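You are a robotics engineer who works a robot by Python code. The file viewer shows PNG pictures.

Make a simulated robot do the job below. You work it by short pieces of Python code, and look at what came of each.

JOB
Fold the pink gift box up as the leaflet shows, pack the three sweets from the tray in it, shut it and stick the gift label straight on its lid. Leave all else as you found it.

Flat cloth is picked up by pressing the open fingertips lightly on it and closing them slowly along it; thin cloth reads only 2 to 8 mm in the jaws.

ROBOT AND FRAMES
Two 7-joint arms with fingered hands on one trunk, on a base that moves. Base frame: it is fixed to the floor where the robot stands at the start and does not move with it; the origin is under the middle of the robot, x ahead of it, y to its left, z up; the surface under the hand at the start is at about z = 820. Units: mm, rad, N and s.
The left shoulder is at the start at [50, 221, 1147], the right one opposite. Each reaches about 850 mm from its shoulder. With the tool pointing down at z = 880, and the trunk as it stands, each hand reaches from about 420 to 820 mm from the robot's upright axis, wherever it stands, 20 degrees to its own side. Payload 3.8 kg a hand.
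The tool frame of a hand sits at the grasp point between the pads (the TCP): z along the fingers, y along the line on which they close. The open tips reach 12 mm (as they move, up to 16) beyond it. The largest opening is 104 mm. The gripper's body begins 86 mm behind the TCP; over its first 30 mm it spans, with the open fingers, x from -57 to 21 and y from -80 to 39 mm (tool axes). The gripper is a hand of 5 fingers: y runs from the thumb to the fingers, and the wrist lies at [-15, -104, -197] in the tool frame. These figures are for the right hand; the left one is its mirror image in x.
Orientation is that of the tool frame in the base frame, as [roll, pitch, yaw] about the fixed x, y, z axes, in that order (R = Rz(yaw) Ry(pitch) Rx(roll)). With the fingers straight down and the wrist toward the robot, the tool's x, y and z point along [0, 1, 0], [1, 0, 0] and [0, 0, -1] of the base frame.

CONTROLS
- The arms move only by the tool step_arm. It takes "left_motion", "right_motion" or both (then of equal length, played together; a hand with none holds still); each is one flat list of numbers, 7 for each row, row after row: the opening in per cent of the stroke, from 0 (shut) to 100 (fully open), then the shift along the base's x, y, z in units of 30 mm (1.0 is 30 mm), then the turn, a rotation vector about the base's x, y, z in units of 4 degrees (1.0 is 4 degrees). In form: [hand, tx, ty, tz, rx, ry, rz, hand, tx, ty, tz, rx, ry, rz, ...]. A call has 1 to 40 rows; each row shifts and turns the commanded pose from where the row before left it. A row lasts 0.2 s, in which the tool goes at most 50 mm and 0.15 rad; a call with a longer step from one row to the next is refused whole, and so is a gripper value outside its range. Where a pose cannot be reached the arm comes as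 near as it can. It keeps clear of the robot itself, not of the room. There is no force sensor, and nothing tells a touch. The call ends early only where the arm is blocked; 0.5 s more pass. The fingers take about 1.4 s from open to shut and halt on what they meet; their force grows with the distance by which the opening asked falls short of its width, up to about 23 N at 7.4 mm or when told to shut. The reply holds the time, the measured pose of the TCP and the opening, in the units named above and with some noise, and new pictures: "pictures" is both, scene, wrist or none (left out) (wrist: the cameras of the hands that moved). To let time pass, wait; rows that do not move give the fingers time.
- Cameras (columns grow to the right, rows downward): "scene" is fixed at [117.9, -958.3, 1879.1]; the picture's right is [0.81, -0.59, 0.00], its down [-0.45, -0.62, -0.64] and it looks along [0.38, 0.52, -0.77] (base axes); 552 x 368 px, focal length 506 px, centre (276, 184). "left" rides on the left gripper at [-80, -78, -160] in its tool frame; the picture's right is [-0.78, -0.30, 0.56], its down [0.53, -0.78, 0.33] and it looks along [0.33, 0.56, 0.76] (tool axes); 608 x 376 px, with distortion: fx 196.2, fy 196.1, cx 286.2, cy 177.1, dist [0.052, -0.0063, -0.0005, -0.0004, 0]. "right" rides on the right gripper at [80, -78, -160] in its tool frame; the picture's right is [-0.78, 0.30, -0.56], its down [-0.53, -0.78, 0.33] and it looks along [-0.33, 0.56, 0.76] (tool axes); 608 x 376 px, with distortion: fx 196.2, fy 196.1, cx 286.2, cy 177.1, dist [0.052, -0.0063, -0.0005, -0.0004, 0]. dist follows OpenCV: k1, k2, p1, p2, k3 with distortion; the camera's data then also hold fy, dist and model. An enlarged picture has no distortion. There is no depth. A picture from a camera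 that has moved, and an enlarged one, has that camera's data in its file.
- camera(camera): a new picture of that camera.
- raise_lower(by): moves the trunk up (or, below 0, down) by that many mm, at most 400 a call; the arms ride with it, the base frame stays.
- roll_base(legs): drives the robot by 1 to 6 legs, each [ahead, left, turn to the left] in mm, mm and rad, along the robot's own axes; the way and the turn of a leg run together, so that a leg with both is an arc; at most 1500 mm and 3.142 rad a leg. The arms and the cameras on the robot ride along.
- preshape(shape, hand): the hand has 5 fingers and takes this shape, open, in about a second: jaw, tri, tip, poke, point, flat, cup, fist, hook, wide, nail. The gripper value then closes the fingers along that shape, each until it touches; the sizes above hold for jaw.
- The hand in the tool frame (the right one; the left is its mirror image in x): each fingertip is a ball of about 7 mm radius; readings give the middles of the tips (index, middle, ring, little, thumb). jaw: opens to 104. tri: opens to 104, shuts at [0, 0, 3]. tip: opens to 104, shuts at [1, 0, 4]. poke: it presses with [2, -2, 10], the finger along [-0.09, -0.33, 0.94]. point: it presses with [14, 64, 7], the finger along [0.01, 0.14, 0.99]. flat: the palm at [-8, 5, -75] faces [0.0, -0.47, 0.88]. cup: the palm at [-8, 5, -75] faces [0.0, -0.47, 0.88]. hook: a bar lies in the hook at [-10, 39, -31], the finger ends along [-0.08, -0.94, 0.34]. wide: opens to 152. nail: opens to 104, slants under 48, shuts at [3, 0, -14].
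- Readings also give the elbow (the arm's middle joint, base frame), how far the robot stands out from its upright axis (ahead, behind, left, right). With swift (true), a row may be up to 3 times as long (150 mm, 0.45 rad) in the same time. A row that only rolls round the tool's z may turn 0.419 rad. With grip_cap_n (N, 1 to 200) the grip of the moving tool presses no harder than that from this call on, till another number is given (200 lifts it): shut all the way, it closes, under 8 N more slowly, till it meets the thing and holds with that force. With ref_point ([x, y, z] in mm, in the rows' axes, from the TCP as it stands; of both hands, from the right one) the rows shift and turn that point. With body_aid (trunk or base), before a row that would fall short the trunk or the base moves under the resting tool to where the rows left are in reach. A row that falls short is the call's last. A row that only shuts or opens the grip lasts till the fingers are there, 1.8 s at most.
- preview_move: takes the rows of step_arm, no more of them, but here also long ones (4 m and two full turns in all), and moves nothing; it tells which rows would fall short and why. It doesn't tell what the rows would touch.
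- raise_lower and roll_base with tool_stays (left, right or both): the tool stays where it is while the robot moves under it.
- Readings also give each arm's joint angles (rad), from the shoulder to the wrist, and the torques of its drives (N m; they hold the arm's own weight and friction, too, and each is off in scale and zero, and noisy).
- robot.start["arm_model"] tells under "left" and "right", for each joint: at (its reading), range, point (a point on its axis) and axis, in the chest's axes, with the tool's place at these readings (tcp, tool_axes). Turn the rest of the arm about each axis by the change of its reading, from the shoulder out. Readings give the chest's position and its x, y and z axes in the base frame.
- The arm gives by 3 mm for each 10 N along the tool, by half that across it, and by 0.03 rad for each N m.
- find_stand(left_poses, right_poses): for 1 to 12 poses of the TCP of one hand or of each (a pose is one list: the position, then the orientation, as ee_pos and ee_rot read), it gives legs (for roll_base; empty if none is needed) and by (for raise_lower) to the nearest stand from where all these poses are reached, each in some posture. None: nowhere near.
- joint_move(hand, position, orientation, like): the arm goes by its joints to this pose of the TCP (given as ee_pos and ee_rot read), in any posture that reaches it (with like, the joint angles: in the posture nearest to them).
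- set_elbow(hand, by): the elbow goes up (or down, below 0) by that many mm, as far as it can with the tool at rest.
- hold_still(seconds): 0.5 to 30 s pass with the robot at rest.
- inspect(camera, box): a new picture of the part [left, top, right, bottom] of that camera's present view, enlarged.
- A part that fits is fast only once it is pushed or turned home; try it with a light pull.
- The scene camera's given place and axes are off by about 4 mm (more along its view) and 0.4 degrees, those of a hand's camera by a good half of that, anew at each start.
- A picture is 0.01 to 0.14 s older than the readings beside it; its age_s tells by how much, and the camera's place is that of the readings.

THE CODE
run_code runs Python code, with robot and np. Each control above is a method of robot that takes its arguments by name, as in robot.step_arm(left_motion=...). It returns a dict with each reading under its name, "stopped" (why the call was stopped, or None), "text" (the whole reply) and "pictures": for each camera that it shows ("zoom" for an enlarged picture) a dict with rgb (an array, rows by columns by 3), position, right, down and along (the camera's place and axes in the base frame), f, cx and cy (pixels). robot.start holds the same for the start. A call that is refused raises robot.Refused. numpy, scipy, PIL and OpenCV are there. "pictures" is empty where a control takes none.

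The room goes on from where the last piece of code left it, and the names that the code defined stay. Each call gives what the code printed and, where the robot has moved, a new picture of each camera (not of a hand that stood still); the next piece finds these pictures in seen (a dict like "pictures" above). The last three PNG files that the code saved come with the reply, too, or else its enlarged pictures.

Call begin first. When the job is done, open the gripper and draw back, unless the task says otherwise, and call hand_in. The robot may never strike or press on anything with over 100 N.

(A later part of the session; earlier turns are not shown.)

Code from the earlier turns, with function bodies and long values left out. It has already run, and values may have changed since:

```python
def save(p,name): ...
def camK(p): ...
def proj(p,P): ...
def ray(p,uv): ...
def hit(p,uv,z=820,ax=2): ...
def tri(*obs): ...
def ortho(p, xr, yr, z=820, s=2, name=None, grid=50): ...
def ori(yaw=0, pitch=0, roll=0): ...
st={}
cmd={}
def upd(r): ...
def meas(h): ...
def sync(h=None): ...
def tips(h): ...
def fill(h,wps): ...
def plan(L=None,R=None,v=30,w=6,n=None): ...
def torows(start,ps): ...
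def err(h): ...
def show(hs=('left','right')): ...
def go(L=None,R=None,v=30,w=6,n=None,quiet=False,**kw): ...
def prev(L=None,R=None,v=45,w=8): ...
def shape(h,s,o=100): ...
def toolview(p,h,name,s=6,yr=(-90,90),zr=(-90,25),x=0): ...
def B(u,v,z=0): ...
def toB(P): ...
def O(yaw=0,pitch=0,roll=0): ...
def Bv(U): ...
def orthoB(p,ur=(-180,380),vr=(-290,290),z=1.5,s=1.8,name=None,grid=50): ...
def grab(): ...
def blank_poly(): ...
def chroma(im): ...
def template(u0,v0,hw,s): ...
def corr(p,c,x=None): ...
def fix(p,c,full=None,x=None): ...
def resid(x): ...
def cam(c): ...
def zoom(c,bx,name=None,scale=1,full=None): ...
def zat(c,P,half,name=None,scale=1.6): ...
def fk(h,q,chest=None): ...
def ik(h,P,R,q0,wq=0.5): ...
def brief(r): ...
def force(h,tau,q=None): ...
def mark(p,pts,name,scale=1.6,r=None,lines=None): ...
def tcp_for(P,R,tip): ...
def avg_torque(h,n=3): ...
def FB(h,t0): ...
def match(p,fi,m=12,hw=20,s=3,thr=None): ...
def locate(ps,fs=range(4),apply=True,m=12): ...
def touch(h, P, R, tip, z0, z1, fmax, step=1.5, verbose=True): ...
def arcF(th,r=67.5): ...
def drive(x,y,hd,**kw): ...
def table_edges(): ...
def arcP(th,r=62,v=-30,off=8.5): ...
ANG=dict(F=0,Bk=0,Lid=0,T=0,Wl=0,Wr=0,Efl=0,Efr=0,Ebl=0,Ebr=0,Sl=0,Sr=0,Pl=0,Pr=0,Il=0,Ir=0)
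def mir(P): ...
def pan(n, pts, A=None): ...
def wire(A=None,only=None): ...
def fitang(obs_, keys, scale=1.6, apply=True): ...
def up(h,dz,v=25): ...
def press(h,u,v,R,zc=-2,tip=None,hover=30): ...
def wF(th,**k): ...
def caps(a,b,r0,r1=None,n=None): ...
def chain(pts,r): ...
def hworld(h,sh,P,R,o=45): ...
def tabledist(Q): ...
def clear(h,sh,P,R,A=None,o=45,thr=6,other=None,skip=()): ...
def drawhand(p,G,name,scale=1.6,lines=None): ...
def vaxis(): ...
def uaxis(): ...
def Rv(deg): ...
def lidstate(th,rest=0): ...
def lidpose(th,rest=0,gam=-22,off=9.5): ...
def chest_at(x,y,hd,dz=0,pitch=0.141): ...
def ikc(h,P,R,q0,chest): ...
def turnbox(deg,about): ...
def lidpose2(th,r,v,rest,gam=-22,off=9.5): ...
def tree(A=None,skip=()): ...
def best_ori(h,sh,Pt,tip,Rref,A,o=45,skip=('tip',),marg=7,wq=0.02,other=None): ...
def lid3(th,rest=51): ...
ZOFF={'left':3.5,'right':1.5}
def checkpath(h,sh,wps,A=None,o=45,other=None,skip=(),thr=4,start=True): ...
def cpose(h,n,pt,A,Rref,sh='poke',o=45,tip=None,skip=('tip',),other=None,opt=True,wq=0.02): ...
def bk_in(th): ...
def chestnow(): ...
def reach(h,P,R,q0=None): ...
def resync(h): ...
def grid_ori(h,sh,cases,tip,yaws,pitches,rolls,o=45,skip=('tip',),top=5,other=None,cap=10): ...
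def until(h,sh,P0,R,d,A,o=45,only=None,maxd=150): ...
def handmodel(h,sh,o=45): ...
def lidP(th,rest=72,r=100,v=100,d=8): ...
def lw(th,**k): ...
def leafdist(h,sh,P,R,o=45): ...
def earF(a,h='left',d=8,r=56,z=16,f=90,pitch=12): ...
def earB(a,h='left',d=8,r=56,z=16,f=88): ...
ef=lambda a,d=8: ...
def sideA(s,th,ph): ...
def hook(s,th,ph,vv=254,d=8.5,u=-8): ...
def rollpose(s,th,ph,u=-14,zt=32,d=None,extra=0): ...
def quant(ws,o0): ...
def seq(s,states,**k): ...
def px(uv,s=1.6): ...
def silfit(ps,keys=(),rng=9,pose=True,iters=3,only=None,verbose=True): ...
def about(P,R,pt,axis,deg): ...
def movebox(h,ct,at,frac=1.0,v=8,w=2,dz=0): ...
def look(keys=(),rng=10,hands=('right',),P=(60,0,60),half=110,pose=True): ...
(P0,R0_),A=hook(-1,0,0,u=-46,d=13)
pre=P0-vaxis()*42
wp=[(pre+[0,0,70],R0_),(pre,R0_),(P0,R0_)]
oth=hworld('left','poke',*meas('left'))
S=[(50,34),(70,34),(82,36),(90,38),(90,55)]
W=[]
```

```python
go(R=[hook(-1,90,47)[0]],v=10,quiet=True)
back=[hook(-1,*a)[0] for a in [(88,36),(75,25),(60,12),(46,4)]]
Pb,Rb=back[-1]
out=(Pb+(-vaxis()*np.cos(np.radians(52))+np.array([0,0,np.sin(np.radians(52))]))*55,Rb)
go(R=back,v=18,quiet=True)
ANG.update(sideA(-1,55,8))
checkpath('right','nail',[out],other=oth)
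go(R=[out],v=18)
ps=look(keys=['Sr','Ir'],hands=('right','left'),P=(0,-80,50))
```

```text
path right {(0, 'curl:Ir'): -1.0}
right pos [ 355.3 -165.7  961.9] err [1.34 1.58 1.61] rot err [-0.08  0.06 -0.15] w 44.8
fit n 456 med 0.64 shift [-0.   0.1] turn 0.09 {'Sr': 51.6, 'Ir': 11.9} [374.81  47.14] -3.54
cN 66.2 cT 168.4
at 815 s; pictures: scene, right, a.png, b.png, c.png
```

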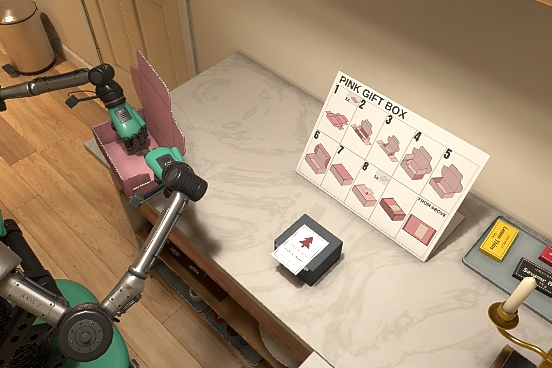

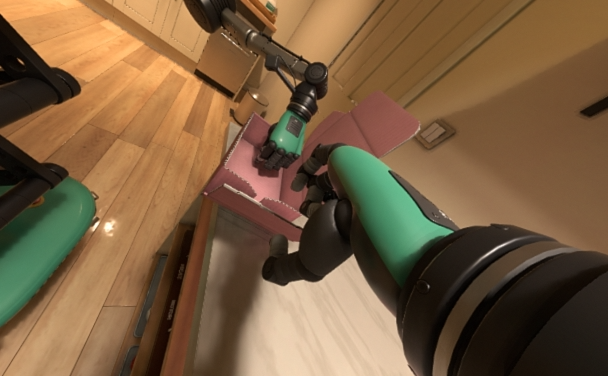

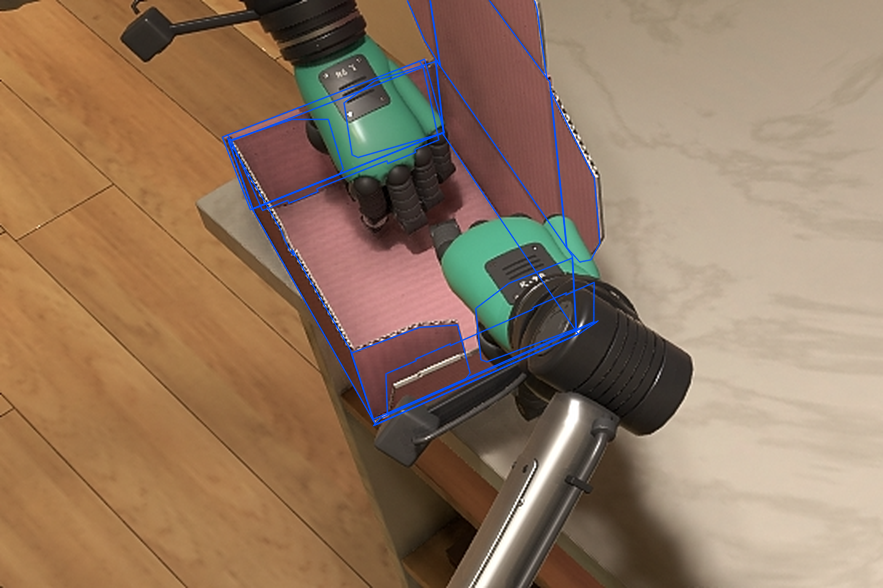

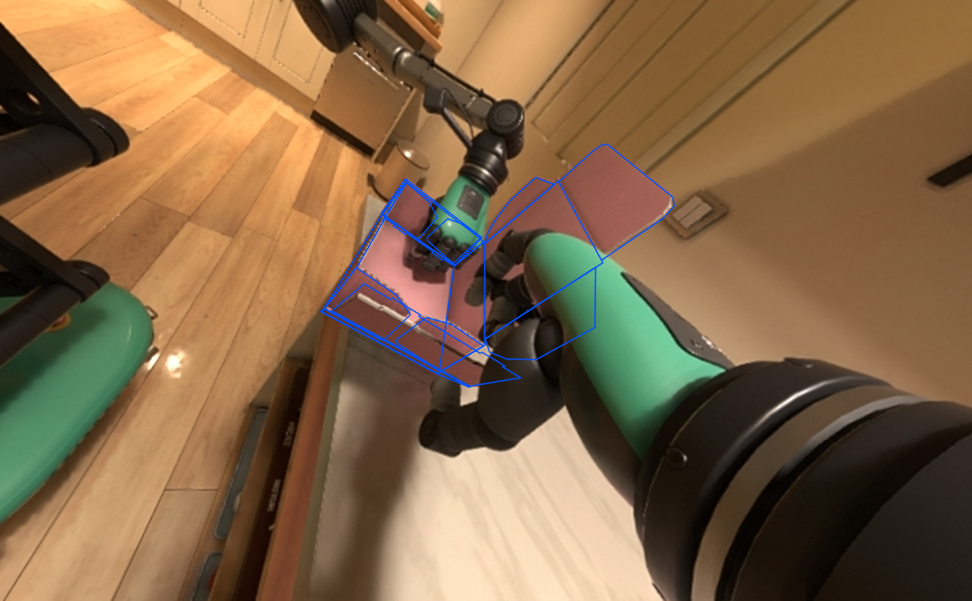

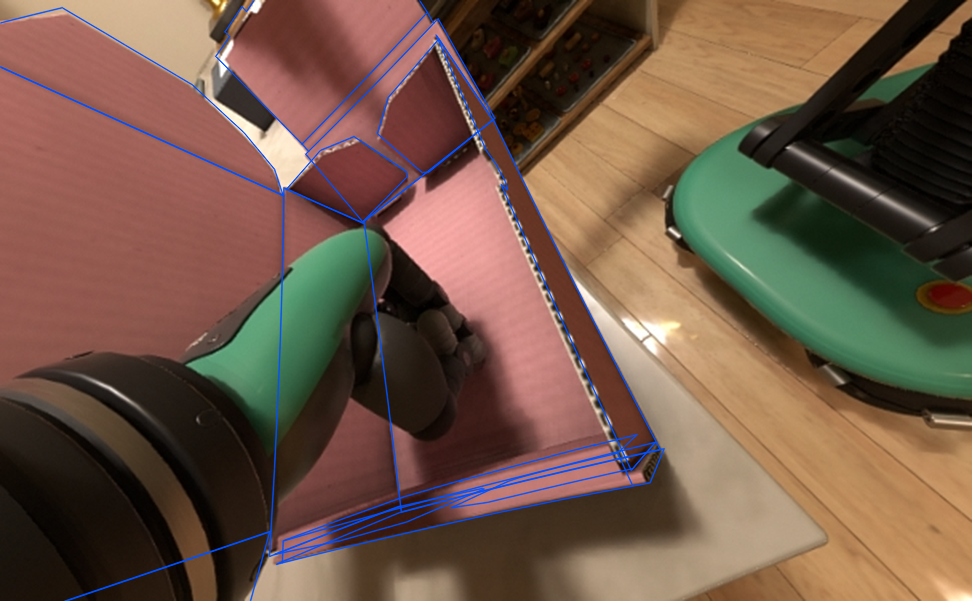

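```python
go(R=[(cmd['right'][0]-vaxis()*70+[0,0,10],O(90,50))],quiet=True)
shape('right','jaw',70)
oth=hworld('left','poke',*meas('left'))
SS=[(42,5),(55,10),(70,18),(80,26),(90,35),(90,50),(90,70),(90,90),(90,110),(90,130),(90,145),(90,160)]
for a in SS:
    (P,R,o),A=rollpose(-1,*a); print(a,toB(P),round(o),clear('right','jaw',P-[0,0,ZOFF['right']],R,A,o=o,other=oth,thr=4))
W=seq(-1,SS)
pre=(W[0][0]-vaxis()*25+[0,0,25],W[0][1],W[0][2])
checkpath('right','jaw',[pre,W[0]],o=70,other=oth)
prev(R=[pre]+W)
```

```text
(42, 5) [ -14.   -247.81   52.16] 80 ['index:Ir -0', 'tip:Ir -0']
(55, 10) [ -14.   -222.98   74.67] 80 ['tip:Ir 0']
(70, 18) [ -14.   -186.16   91.79] 80 ['tip:Ir 0']
(80, 26) [ -14.   -157.04   95.83] 80 ['tip:Ir 0']
(90, 35) [ -14.   -127.27   92.18] 80 ['tip:Ir 0']
(90, 50) [ -14.   -115.02   85.82] 78 ['tip:Ir 0']
(90, 70) [ -14.   -100.09   72.71] 73 ['tip:Ir 0', 'ttip:Sr 0']
(90, 90) [-14.   -96.36  64.84] 65 ['tip:Ir 0', 'ttip:Sr 0']
(90, 110) [-14.   -95.79  56.4 ] 55 ['tip:Ir 0', 'ttip:Sr 0']
(90, 130) [-14.   -98.27  48.69] 43 ['tip:Ir -0', 'ttip:Sr 0']
(90, 145) [ -14.   -101.65   43.9 ] 33 ['tip:Ir 0', 'ttip:Sr -0']
(90, 160) [ -14.   -106.     40.27] 23 ['tip:Ir 0', 'ttip:Sr -0']
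path right clear
every row is in reach
right fingertips at the last pose, as now bent (base frame): [[351.0, -15.0, 859.0], [368.0, -15.0, 859.0], [384.0, -15.0, 863.0], [400.0, -15.0, 876.0], [352.0, -96.0, 852.0]]
at 819 s; pictures: scene, right
```

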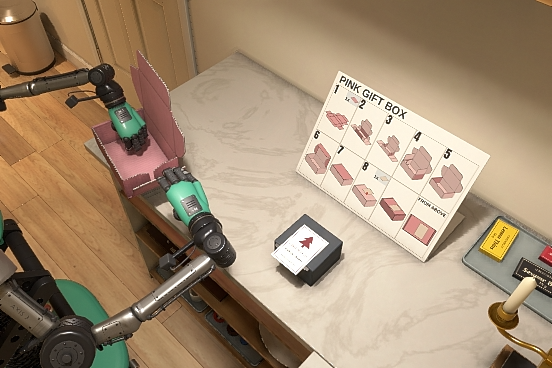

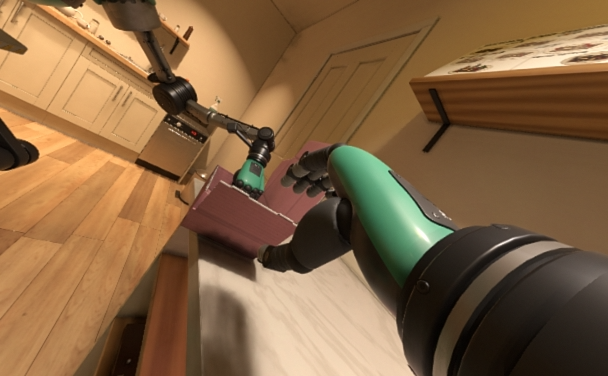

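```python
go(R=[pre,W[0]],v=18,quiet=True)
go(R=W[1:7],v=12,w=4)
upd(robot.hold_still(seconds=0.6))
ANG.update(sideA(-1,90,70))
ps=look(keys=[],hands=('right','left'),P=(0,-80,50),half=90)
print(toB(tips('right')))
```

```text
right pos [355.  -49.8 893.3] err [0.35 2.09 2.59] rot err [0.03 0.23 0.01] w 74.9
fit n 390 med 0.94 shift [-0.   0.1] turn -0.02 {} [374.24  48.02] -3.38
cN 65.8 cT 167.4
[[ -19.03  -68.05  108.58]
 [  -2.83  -67.47  108.67]
 [  13.07  -70.74  111.45]
 [  28.28  -81.3   119.04]
 [ -13.86 -123.99   37.14]]
at 825 s; pictures: scene, right, a.png, b.png, c.png
```

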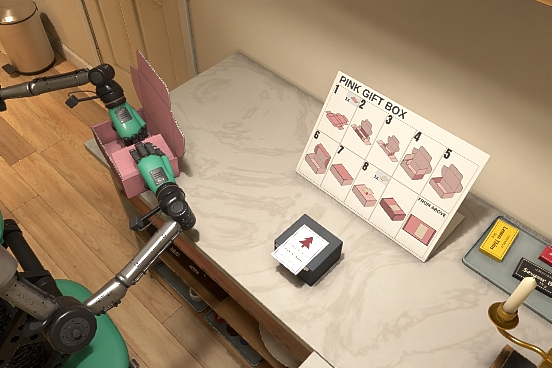

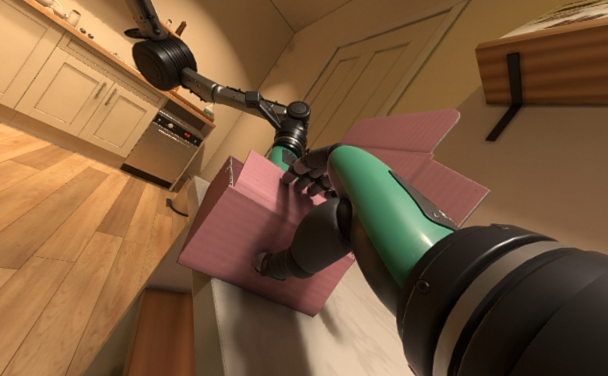

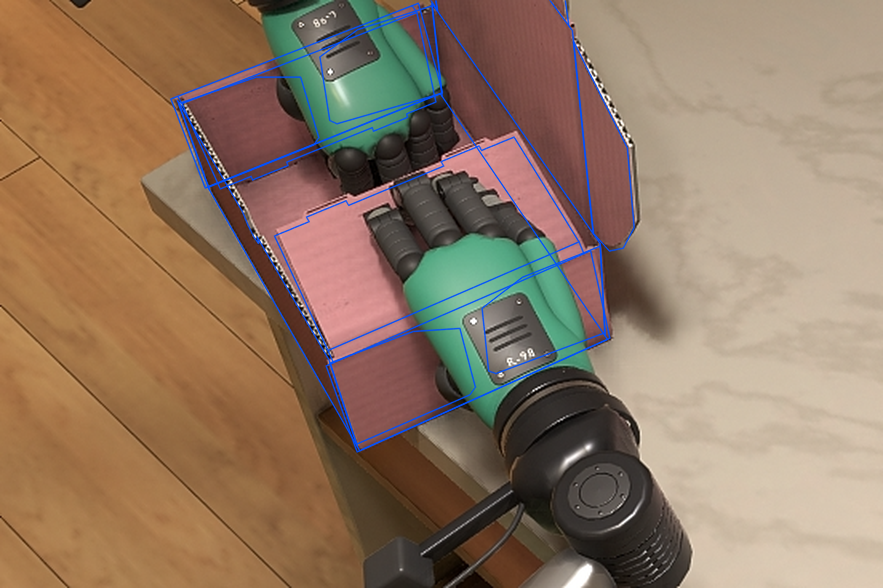

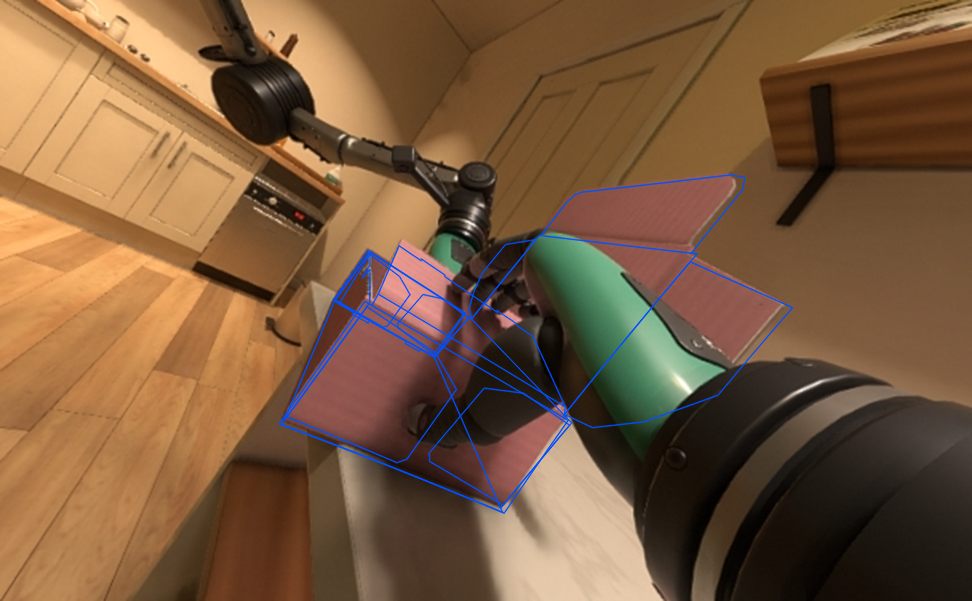

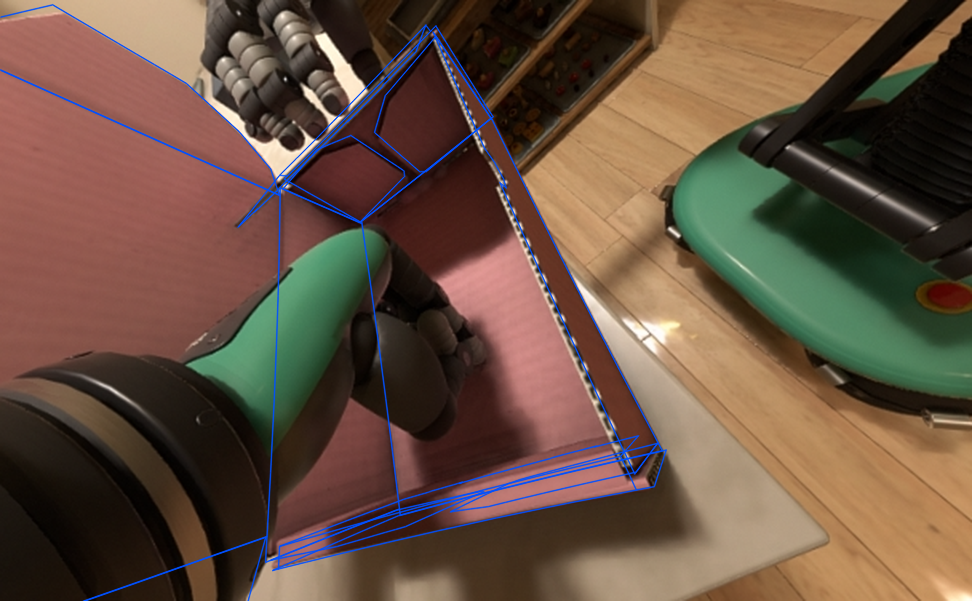

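```python
for a in [[(90,80),(90,90)],[(90,100),(90,110)]]:
    go(R=seq(-1,a),v=6,w=3,quiet=True); upd(robot.hold_still(seconds=0.5))
ANG.update(sideA(-1,90,110))
mark(cam('left'),[],'a.png',lines=wire())
show(); print(toB(tips('right'))[[0,1,4]])
for a in [[(90,120),(90,130)],[(90,138),(90,145)],[(90,153),(90,160)]]:
    go(R=seq(-1,a),v=6,w=3,quiet=True); upd(robot.hold_still(seconds=0.5))
ANG.update(sideA(-1,90,160))
show(); print(toB(tips('right'))[[0,1,4]])
mark(zat('left',B(0,-100,30),110),[],'b.png',lines=wire(only=['Ir','Pr','base']))
mark(zat('scene',B(0,-60,30),70),[],'c.png',lines=wire(only=['Ir','Pr','base']))
```

```text
left pos [375.   89.6 829.6] err [-2.01 -2.21  8.58] rot err [-0.08 -0.58  0.21] w 0.0
right pos [355.9 -45.1 876.7] err [1.28 1.67 2.3 ] rot err [-0.21  0.36  0.03] w 54.8
[[ -18.85  -63.25   72.71]
 [  -3.04  -62.39   73.71]
 [ -13.13 -122.24   37.66]]
left pos [375.4  91.1 830.1] err [-1.61 -0.71  9.08] rot err [-0.09 -0.46  0.21] w 0.0
right pos [354.3 -54.7 859.7] err [0.29 2.27 1.43] rot err [-0.   -0.11 -0.2 ] w 23.3
[[ -19.87  -83.3    39.5 ]
 [  -3.07  -83.66   38.41]
 [ -13.81 -123.79   37.28]]
at 836 s; pictures: scene, right, a.png, b.png, c.png
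```

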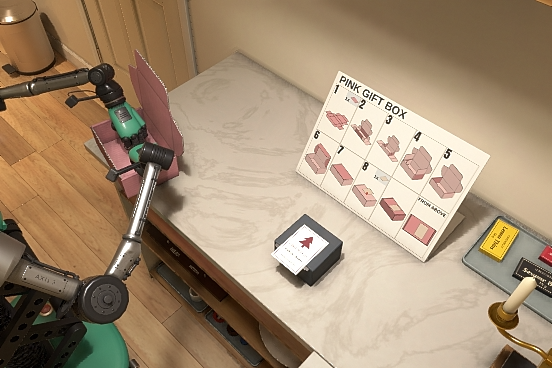

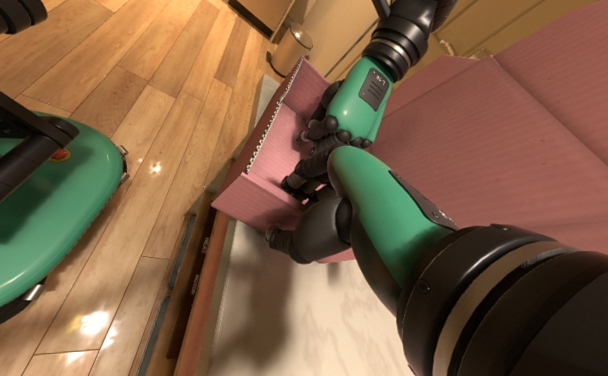

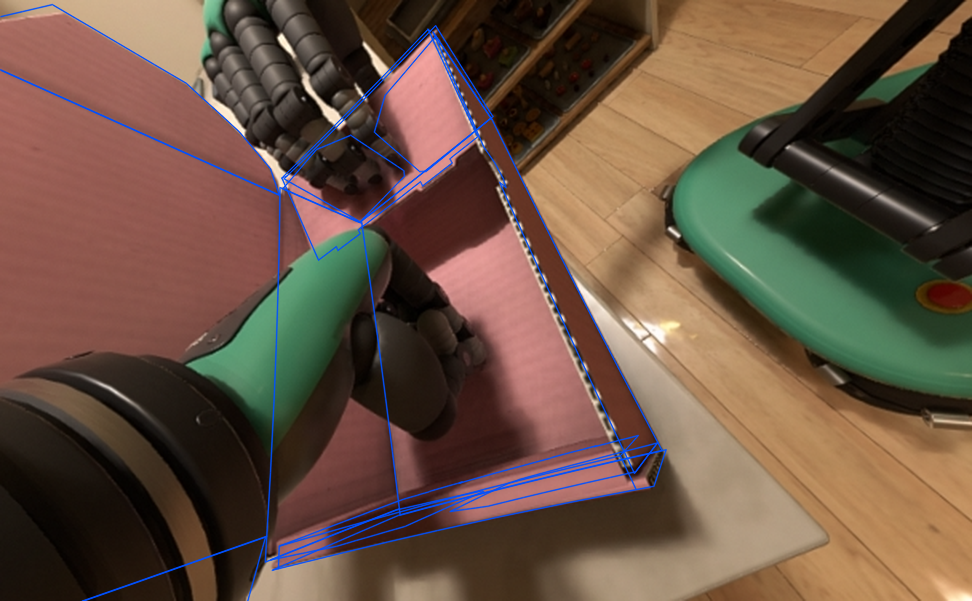

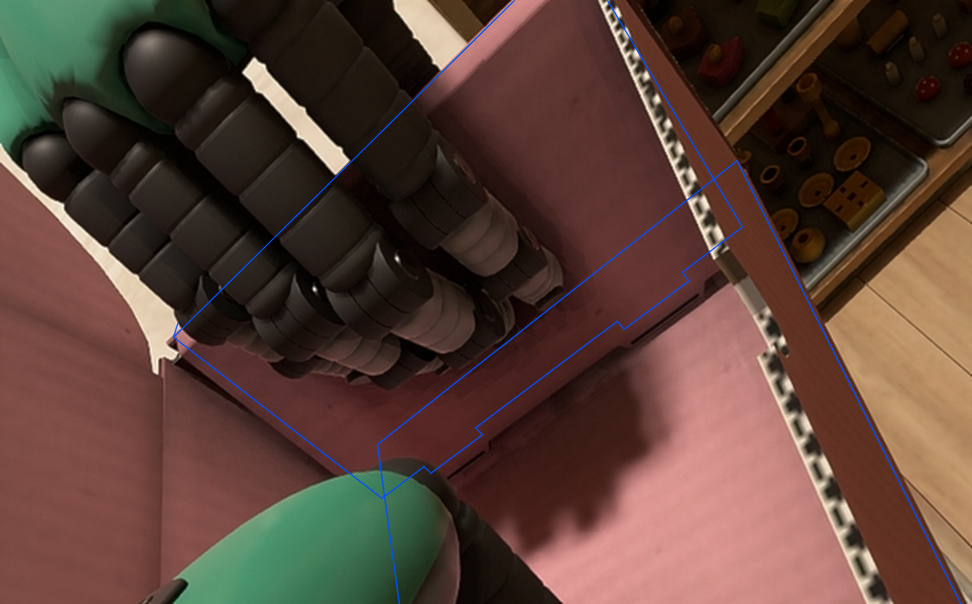

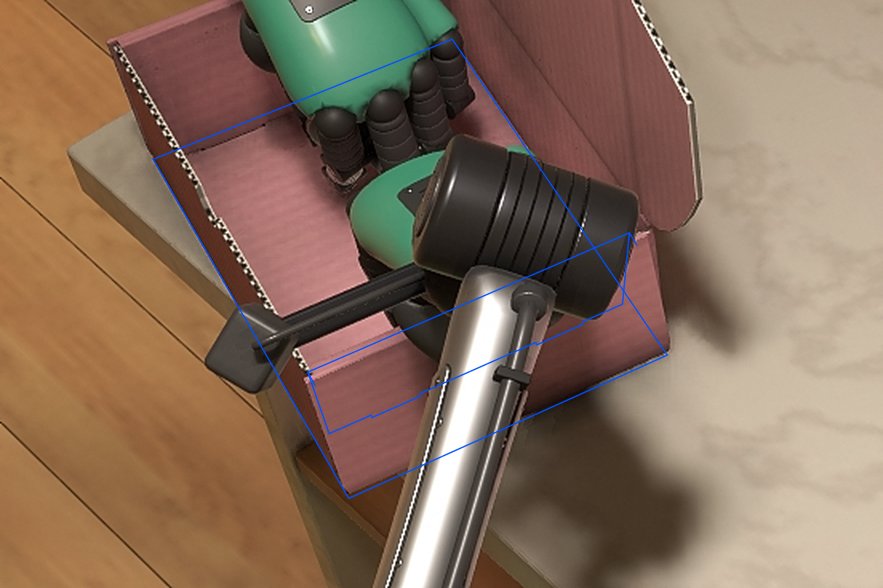

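```python
go(R=seq(-1,[(90,166),(90,171)]),v=6,w=3,quiet=True); upd(robot.hold_still(seconds=0.5))
show(['right']); print(toB(tips('right'))[[0,1,4]])
Rq=O(90,-4); Pq=tcp_for(B(-12,-108,14.0),Rq,[0,0,3.5])
go(R=[(None,None,28)],quiet=True)
go(R=[(Pq,Rq,28)],v=6,w=3)
print(toB(tips('right')))
mark(zat('left',B(0,-100,30),110),[],'a.png',lines=[])
go(R=[(None,None,0)],n=1,grip_cap_n=200); upd(robot.hold_still(seconds=0.8))
show(); print(toB(tips('right')))
mark(zat('left',B(0,-100,30),110),[],'b.png',lines=[])
```

```text
right pos [352.9 -56.7 859.6] err [-0.9   3.86  3.18] rot err [ 0.21 -0.01  0.03] w 19.4
[[ -20.63  -88.21   37.97]
 [  -3.24  -87.5    37.47]
 [ -15.92 -119.5    39.22]]
right pos [354.9 -54.  840. ] err [-1.01  4.84  4.51] rot err [ 0.11 -0.24 -0.15] w 28.8
[[ -19.21  -80.31   16.23]
 [  -1.01  -79.36   16.24]
 [  14.37  -80.91   20.51]
 [  29.92  -82.73   32.82]
 [ -13.13 -121.7    20.96]]
right pos [354.6 -54.3 840.2] err [-1.31  4.54  4.71] rot err [ 0.06 -0.23  0.08] w 27.5
left pos [375.   91.5 828.1] err [-2.01 -0.31  7.08] rot err [-0.03 -0.52  0.15] w 0.0
right pos [354.5 -57.6 838.3] err [-1.41  1.24  2.81] rot err [-0.04  0.   -0.2 ] w 22.2
[[ -19.51  -88.78   16.94]
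 [  -2.21  -87.87   16.47]
 [  13.79  -87.29   19.73]
 [  29.99  -88.17   30.82]
 [ -13.72 -118.1    19.31]]
at 841 s; pictures: scene, right, a.png, b.png
```

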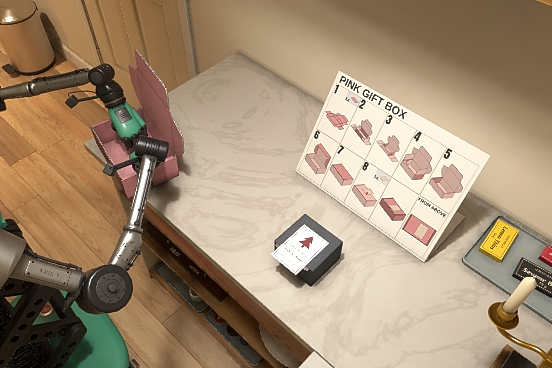

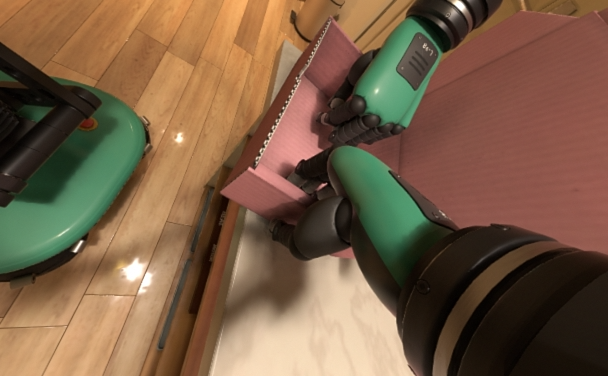

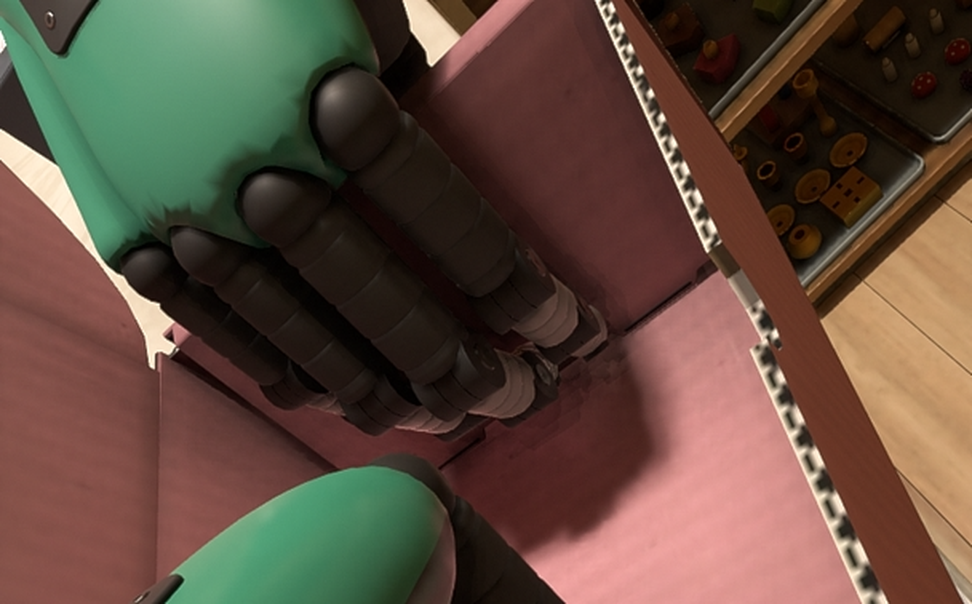

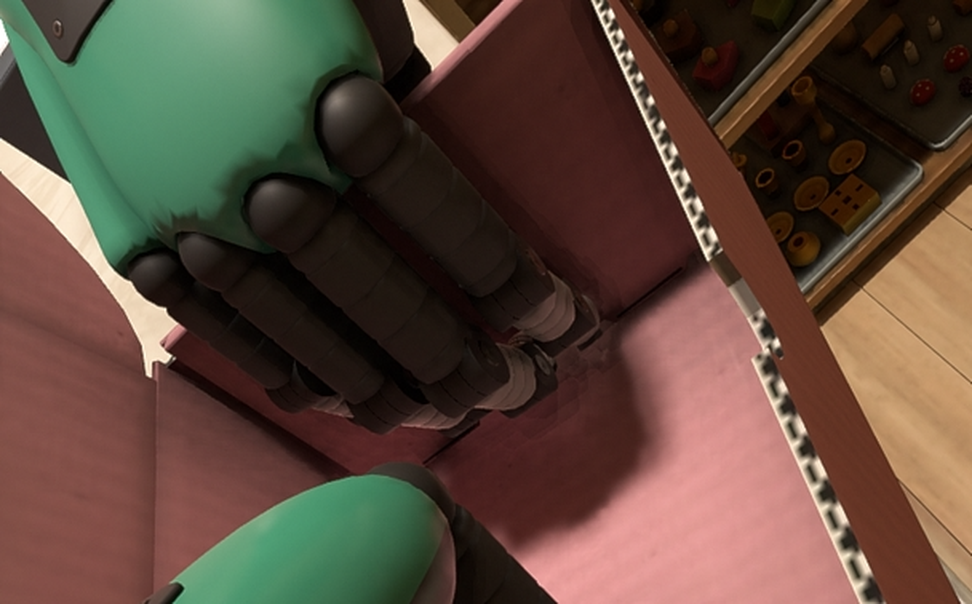

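```python
ANG.update(sideA(-1,90,168))
ps=look(keys=['Bk'],hands=('right','left'),P=(0,-60,50),half=90)
print(toB(tips('right')))
mark(zat('left',B(-35,-100,10),50),[],'a.png',lines=wire(only=['Ir','base']))
mark(zat('right',B(-35,-110,40),70),[],'b.png',lines=wire(only=['Ir','Pr','Sr','F']))
mark(zat('scene',B(0,-100,40),45),[],'c.png',lines=wire(only=['Pr','Sr','F']))
```

```text
fit n 362 med 0.7 shift [ 0.1 -0.1] turn 0.01 {'Bk': 84.2} [375.28  50.92] -3.45
cN 67.4 cT 164.7
[[ -20.27  -91.76   16.94]
 [  -2.97  -90.83   16.47]
 [  13.03  -90.24   19.73]
 [  29.23  -91.09   30.82]
 [ -14.45 -121.08   19.31]]
at 841 s; pictures: a.png, b.png, c.png
```

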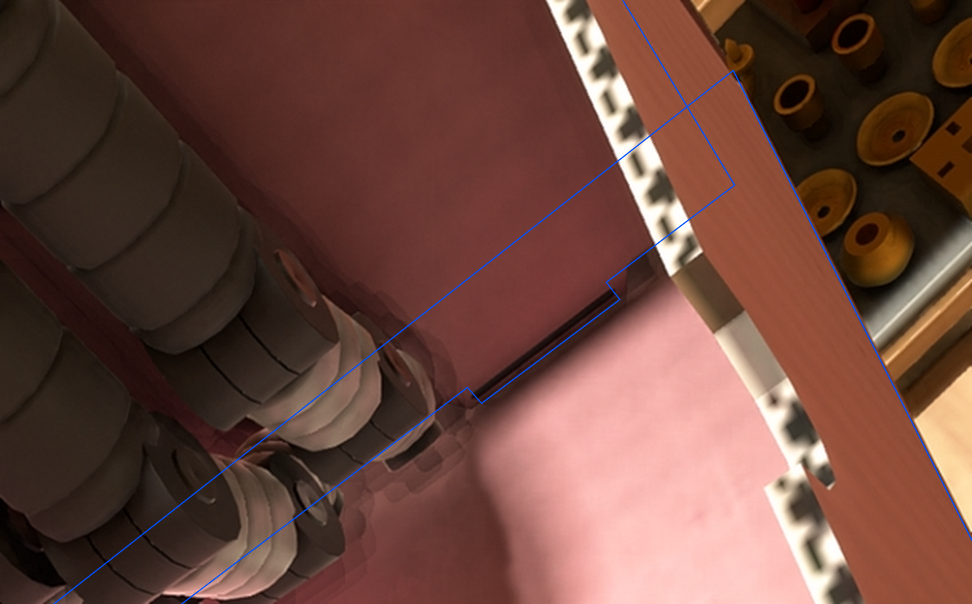

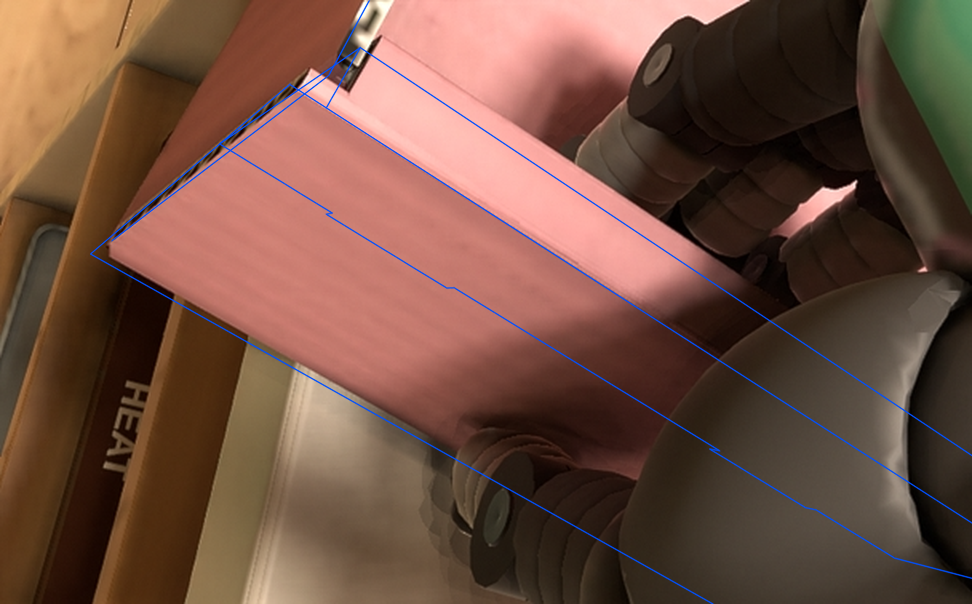

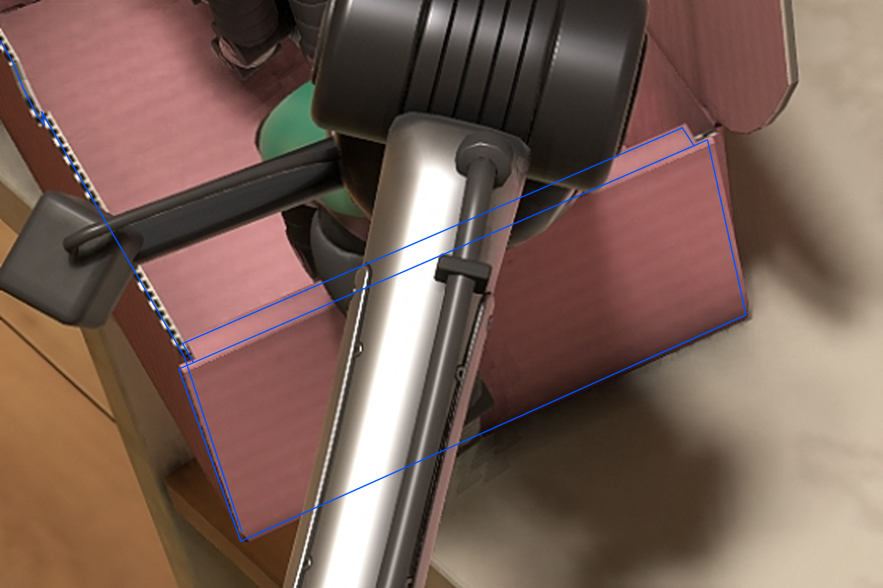

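```python
for ph,o,vc in [(168,18,-106),(180,8,-112)]:
  for p in [-4,0,4,8,12]:
    R=O(90,p); P=tcp_for(B(-12,vc,11),R,[0,0,3.5])
    print(ph,p,clear('right','jaw',P,R,sideA(-1,90,ph),o=o,thr=8))
print(st['right_fingertips'],st['right_gripper_width'])
```

```text
168 -4 ['index:Ir 4', 'tip:Ir -2', 'tip:table 3', 'thumb:Sr 3', 'ttip:Sr -2', 'ttip:table 5']
168 0 ['index:Ir 4', 'tip:Ir -2', 'tip:table 4', 'thumb:Sr 4', 'ttip:Sr -2', 'ttip:table 4']
168 4 ['index:Ir 3', 'tip:Ir -1', 'tip:table 5', 'thumb:Sr 6', 'ttip:Sr -2', 'ttip:table 3']
168 8 ['index:Ir 1', 'tip:Ir -1', 'tip:table 6', 'thumb:Sr 7', 'ttip:Sr -2', 'ttip:table 2']
168 12 ['index:Ir 0', 'tip:Ir -2', 'tip:table 7', 'ttip:Sr -2', 'ttip:table 1']
180 -4 ['index:Ir 3', 'tip:Ir 1', 'tip:table 3', 'thumb:Sr 5', 'ttip:Sr -1', 'ttip:table 5']
180 0 ['index:Ir 2', 'tip:Ir 0', 'tip:table 4', 'thumb:Sr 6', 'ttip:Sr -1', 'ttip:table 4']
180 4 ['index:Ir 1', 'tip:Ir 0', 'tip:table 5', 'ttip:Sr -1', 'ttip:table 3']
180 8 ['index:Ir -1', 'tip:Ir 0', 'tip:table 6', 'ttip:Sr -2', 'ttip:table 2']
180 12 ['index:Ir -2', 'tip:Ir 0', 'tip:table 6', 'ttip:Sr -2', 'ttip:table 2']
[[6.1, 18.0, 2.1], [-11.2, 19.0, 2.5], [-27.2, 19.4, -0.8], [-43.4, 17.8, -11.8], [0.2, -11.4, 1.8]] 22.2
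at 841 s; pictures: none, as the robot has not moved
```

```python
tt=tips('right')[4]-err('right')[0]
P,R=cmd['right'][:2]
ax=uaxis()
for k in (3,6,9):
    P1,R1=about(P,R,tt,ax,k)
    if k==3: print('finger rise',(P1+R1.apply([6,18,2])-P-R.apply([6,18,2])))
    go(R=[(P1,R1,0)],v=4,w=1.5,quiet=True); upd(robot.hold_still(seconds=0.5))
    print(k,st['right_gripper_width'],err('right')[0],np.array(st['right_fingertips'])[[0,1,4],1])
    if st['right_gripper_width']<10: break
mark(zat('left',B(0,-100,30),110),[],'b.png',lines=[])
```

```text
finger rise [0.   0.08 1.54]
3 21.5 [-0.2  -1.3   2.31] [ 16.9  17.9 -10.6]
6 20.1 [-1.3  -2.1   1.31] [15.9 17.  -9.5]
9 14.0 [-0.89 -1.97  0.52] [13.5 14.3 -6. ]
at 846 s; pictures: scene, right, b.png
```

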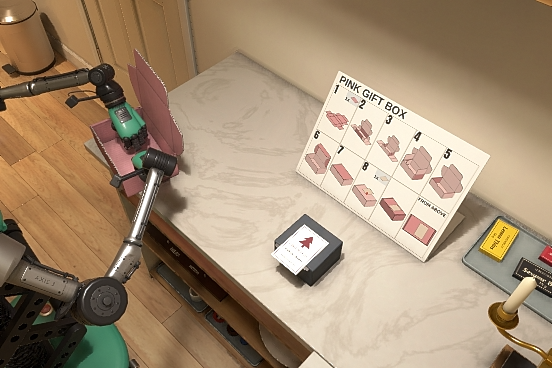

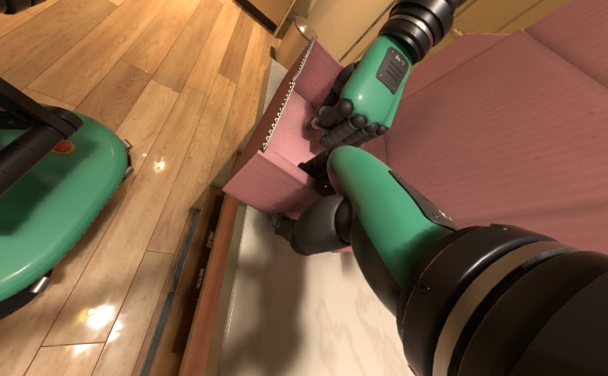

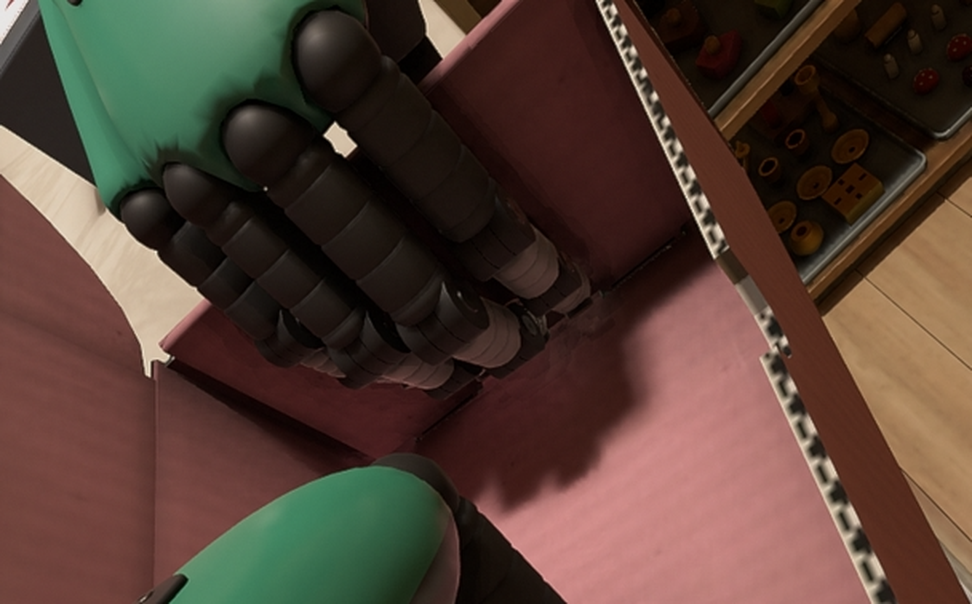

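```python
P1,R1=about(P,R,tt,ax,3)
go(R=[(P1,R1,0)],v=4,w=1.5,quiet=True); upd(robot.hold_still(seconds=0.5))
print(st['right_gripper_width'],err('right')[0],np.array(st['right_fingertips'])[[0,1,4],1])
go(R=[(None,None,32)],quiet=True); upd(robot.hold_still(seconds=0.6))
zat('left',B(-35,-105,5),55,'a.png')
go(R=[(cmd['right'][0]+[0,0,95],None)],v=15)
ANG.update(sideA(-1,90,180))
mark(zat('left',B(0,-100,30),110),[],'b.png',lines=wire(only=['Ir','Pr']))
mark(zat('scene',B(0,0,30),75),[],'c.png',lines=[])
```

```text
12.8 [-0.2   1.3   3.01] [11.9 12.7 -6.8]
right pos [355.9 -56.9 932. ] err [-0.    2.    0.91] rot err [-0.11  0.18 -0.03] w 33.3
at 852 s; pictures: scene, right, a.png, b.png, c.png
```

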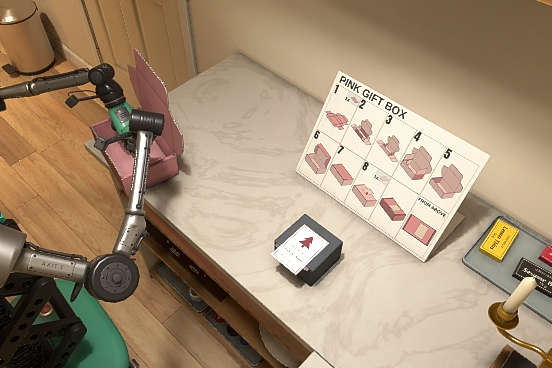

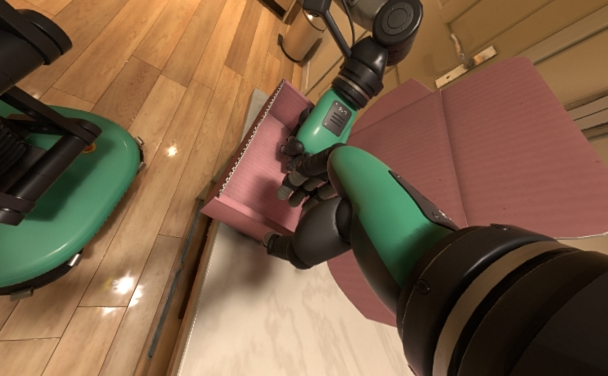

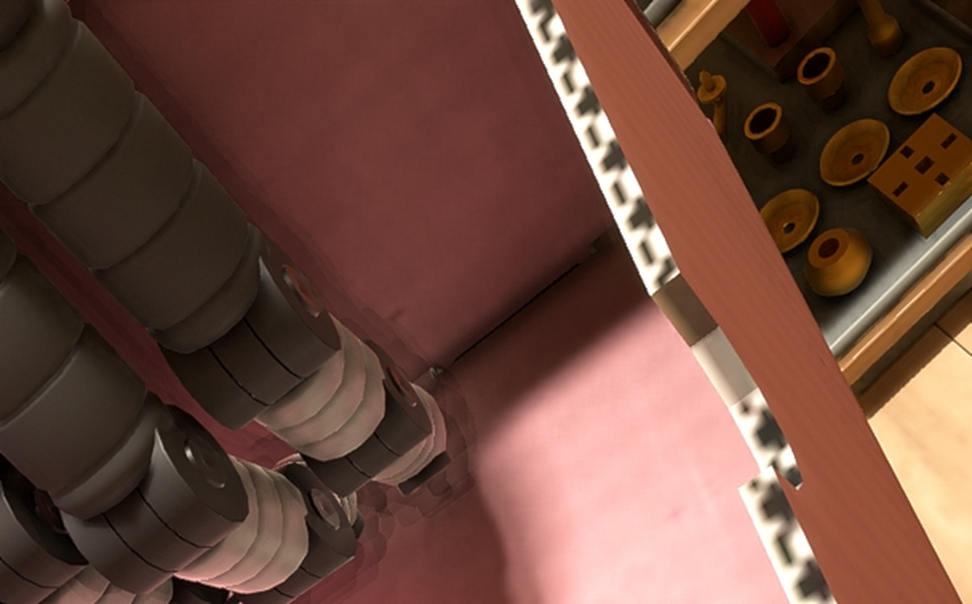

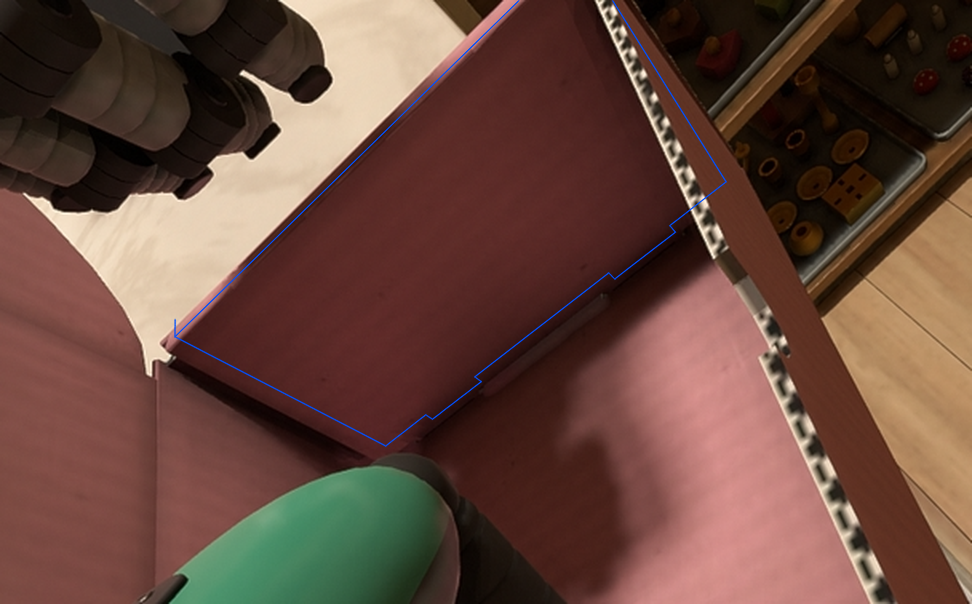

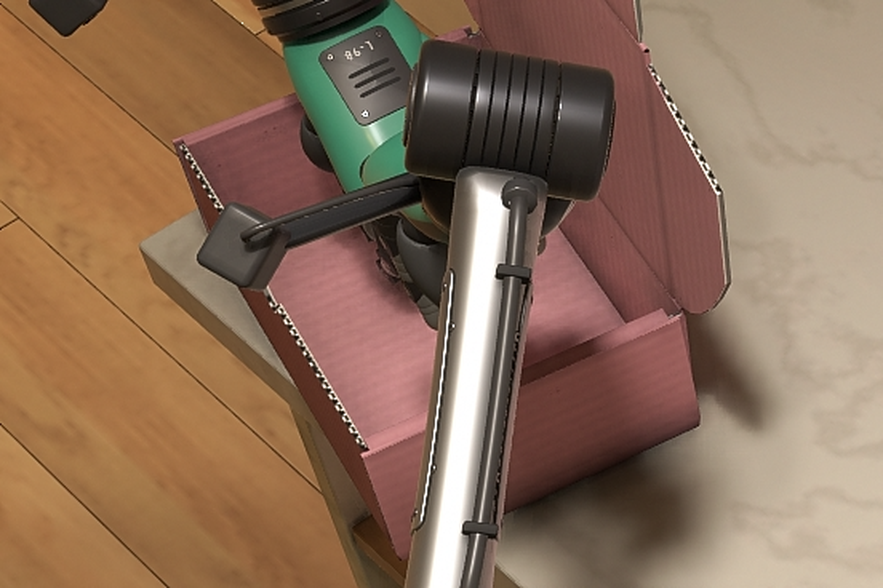

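```python
go(R=[(cmd['right'][0]+[0,0,30],None)],quiet=True)
go(R=[(cmd['right'][0]-vaxis()*110+[0,0,0],O(90,20))],quiet=True)
ps=look(keys=['Bk'],hands=('right','left'),P=(0,-60,50),half=90)
def bright(p,name,g=0.6,scale=1.6,lines=None):
    q=dict(p); q['rgb']=(255*(p['rgb']/255.)**g).astype(np.uint8); mark(q,[],name,scale,lines=lines)
bright(zat('left',B(0,-108,5),60),'a.png')
bright(zat('scene',B(0,-100,40),45),'b.png',1)
bright(zat('scene',B(0,100,30),45),'c.png',0.7)
```

```text
fit n 482 med 0.95 shift [-0.1  0.1] turn 0.14 {'Bk': 84.1} [374.55  54.74] -2.81
cN 67.3 cT 160.9
at 855 s; pictures: scene, right, a.png, b.png, c.png
```

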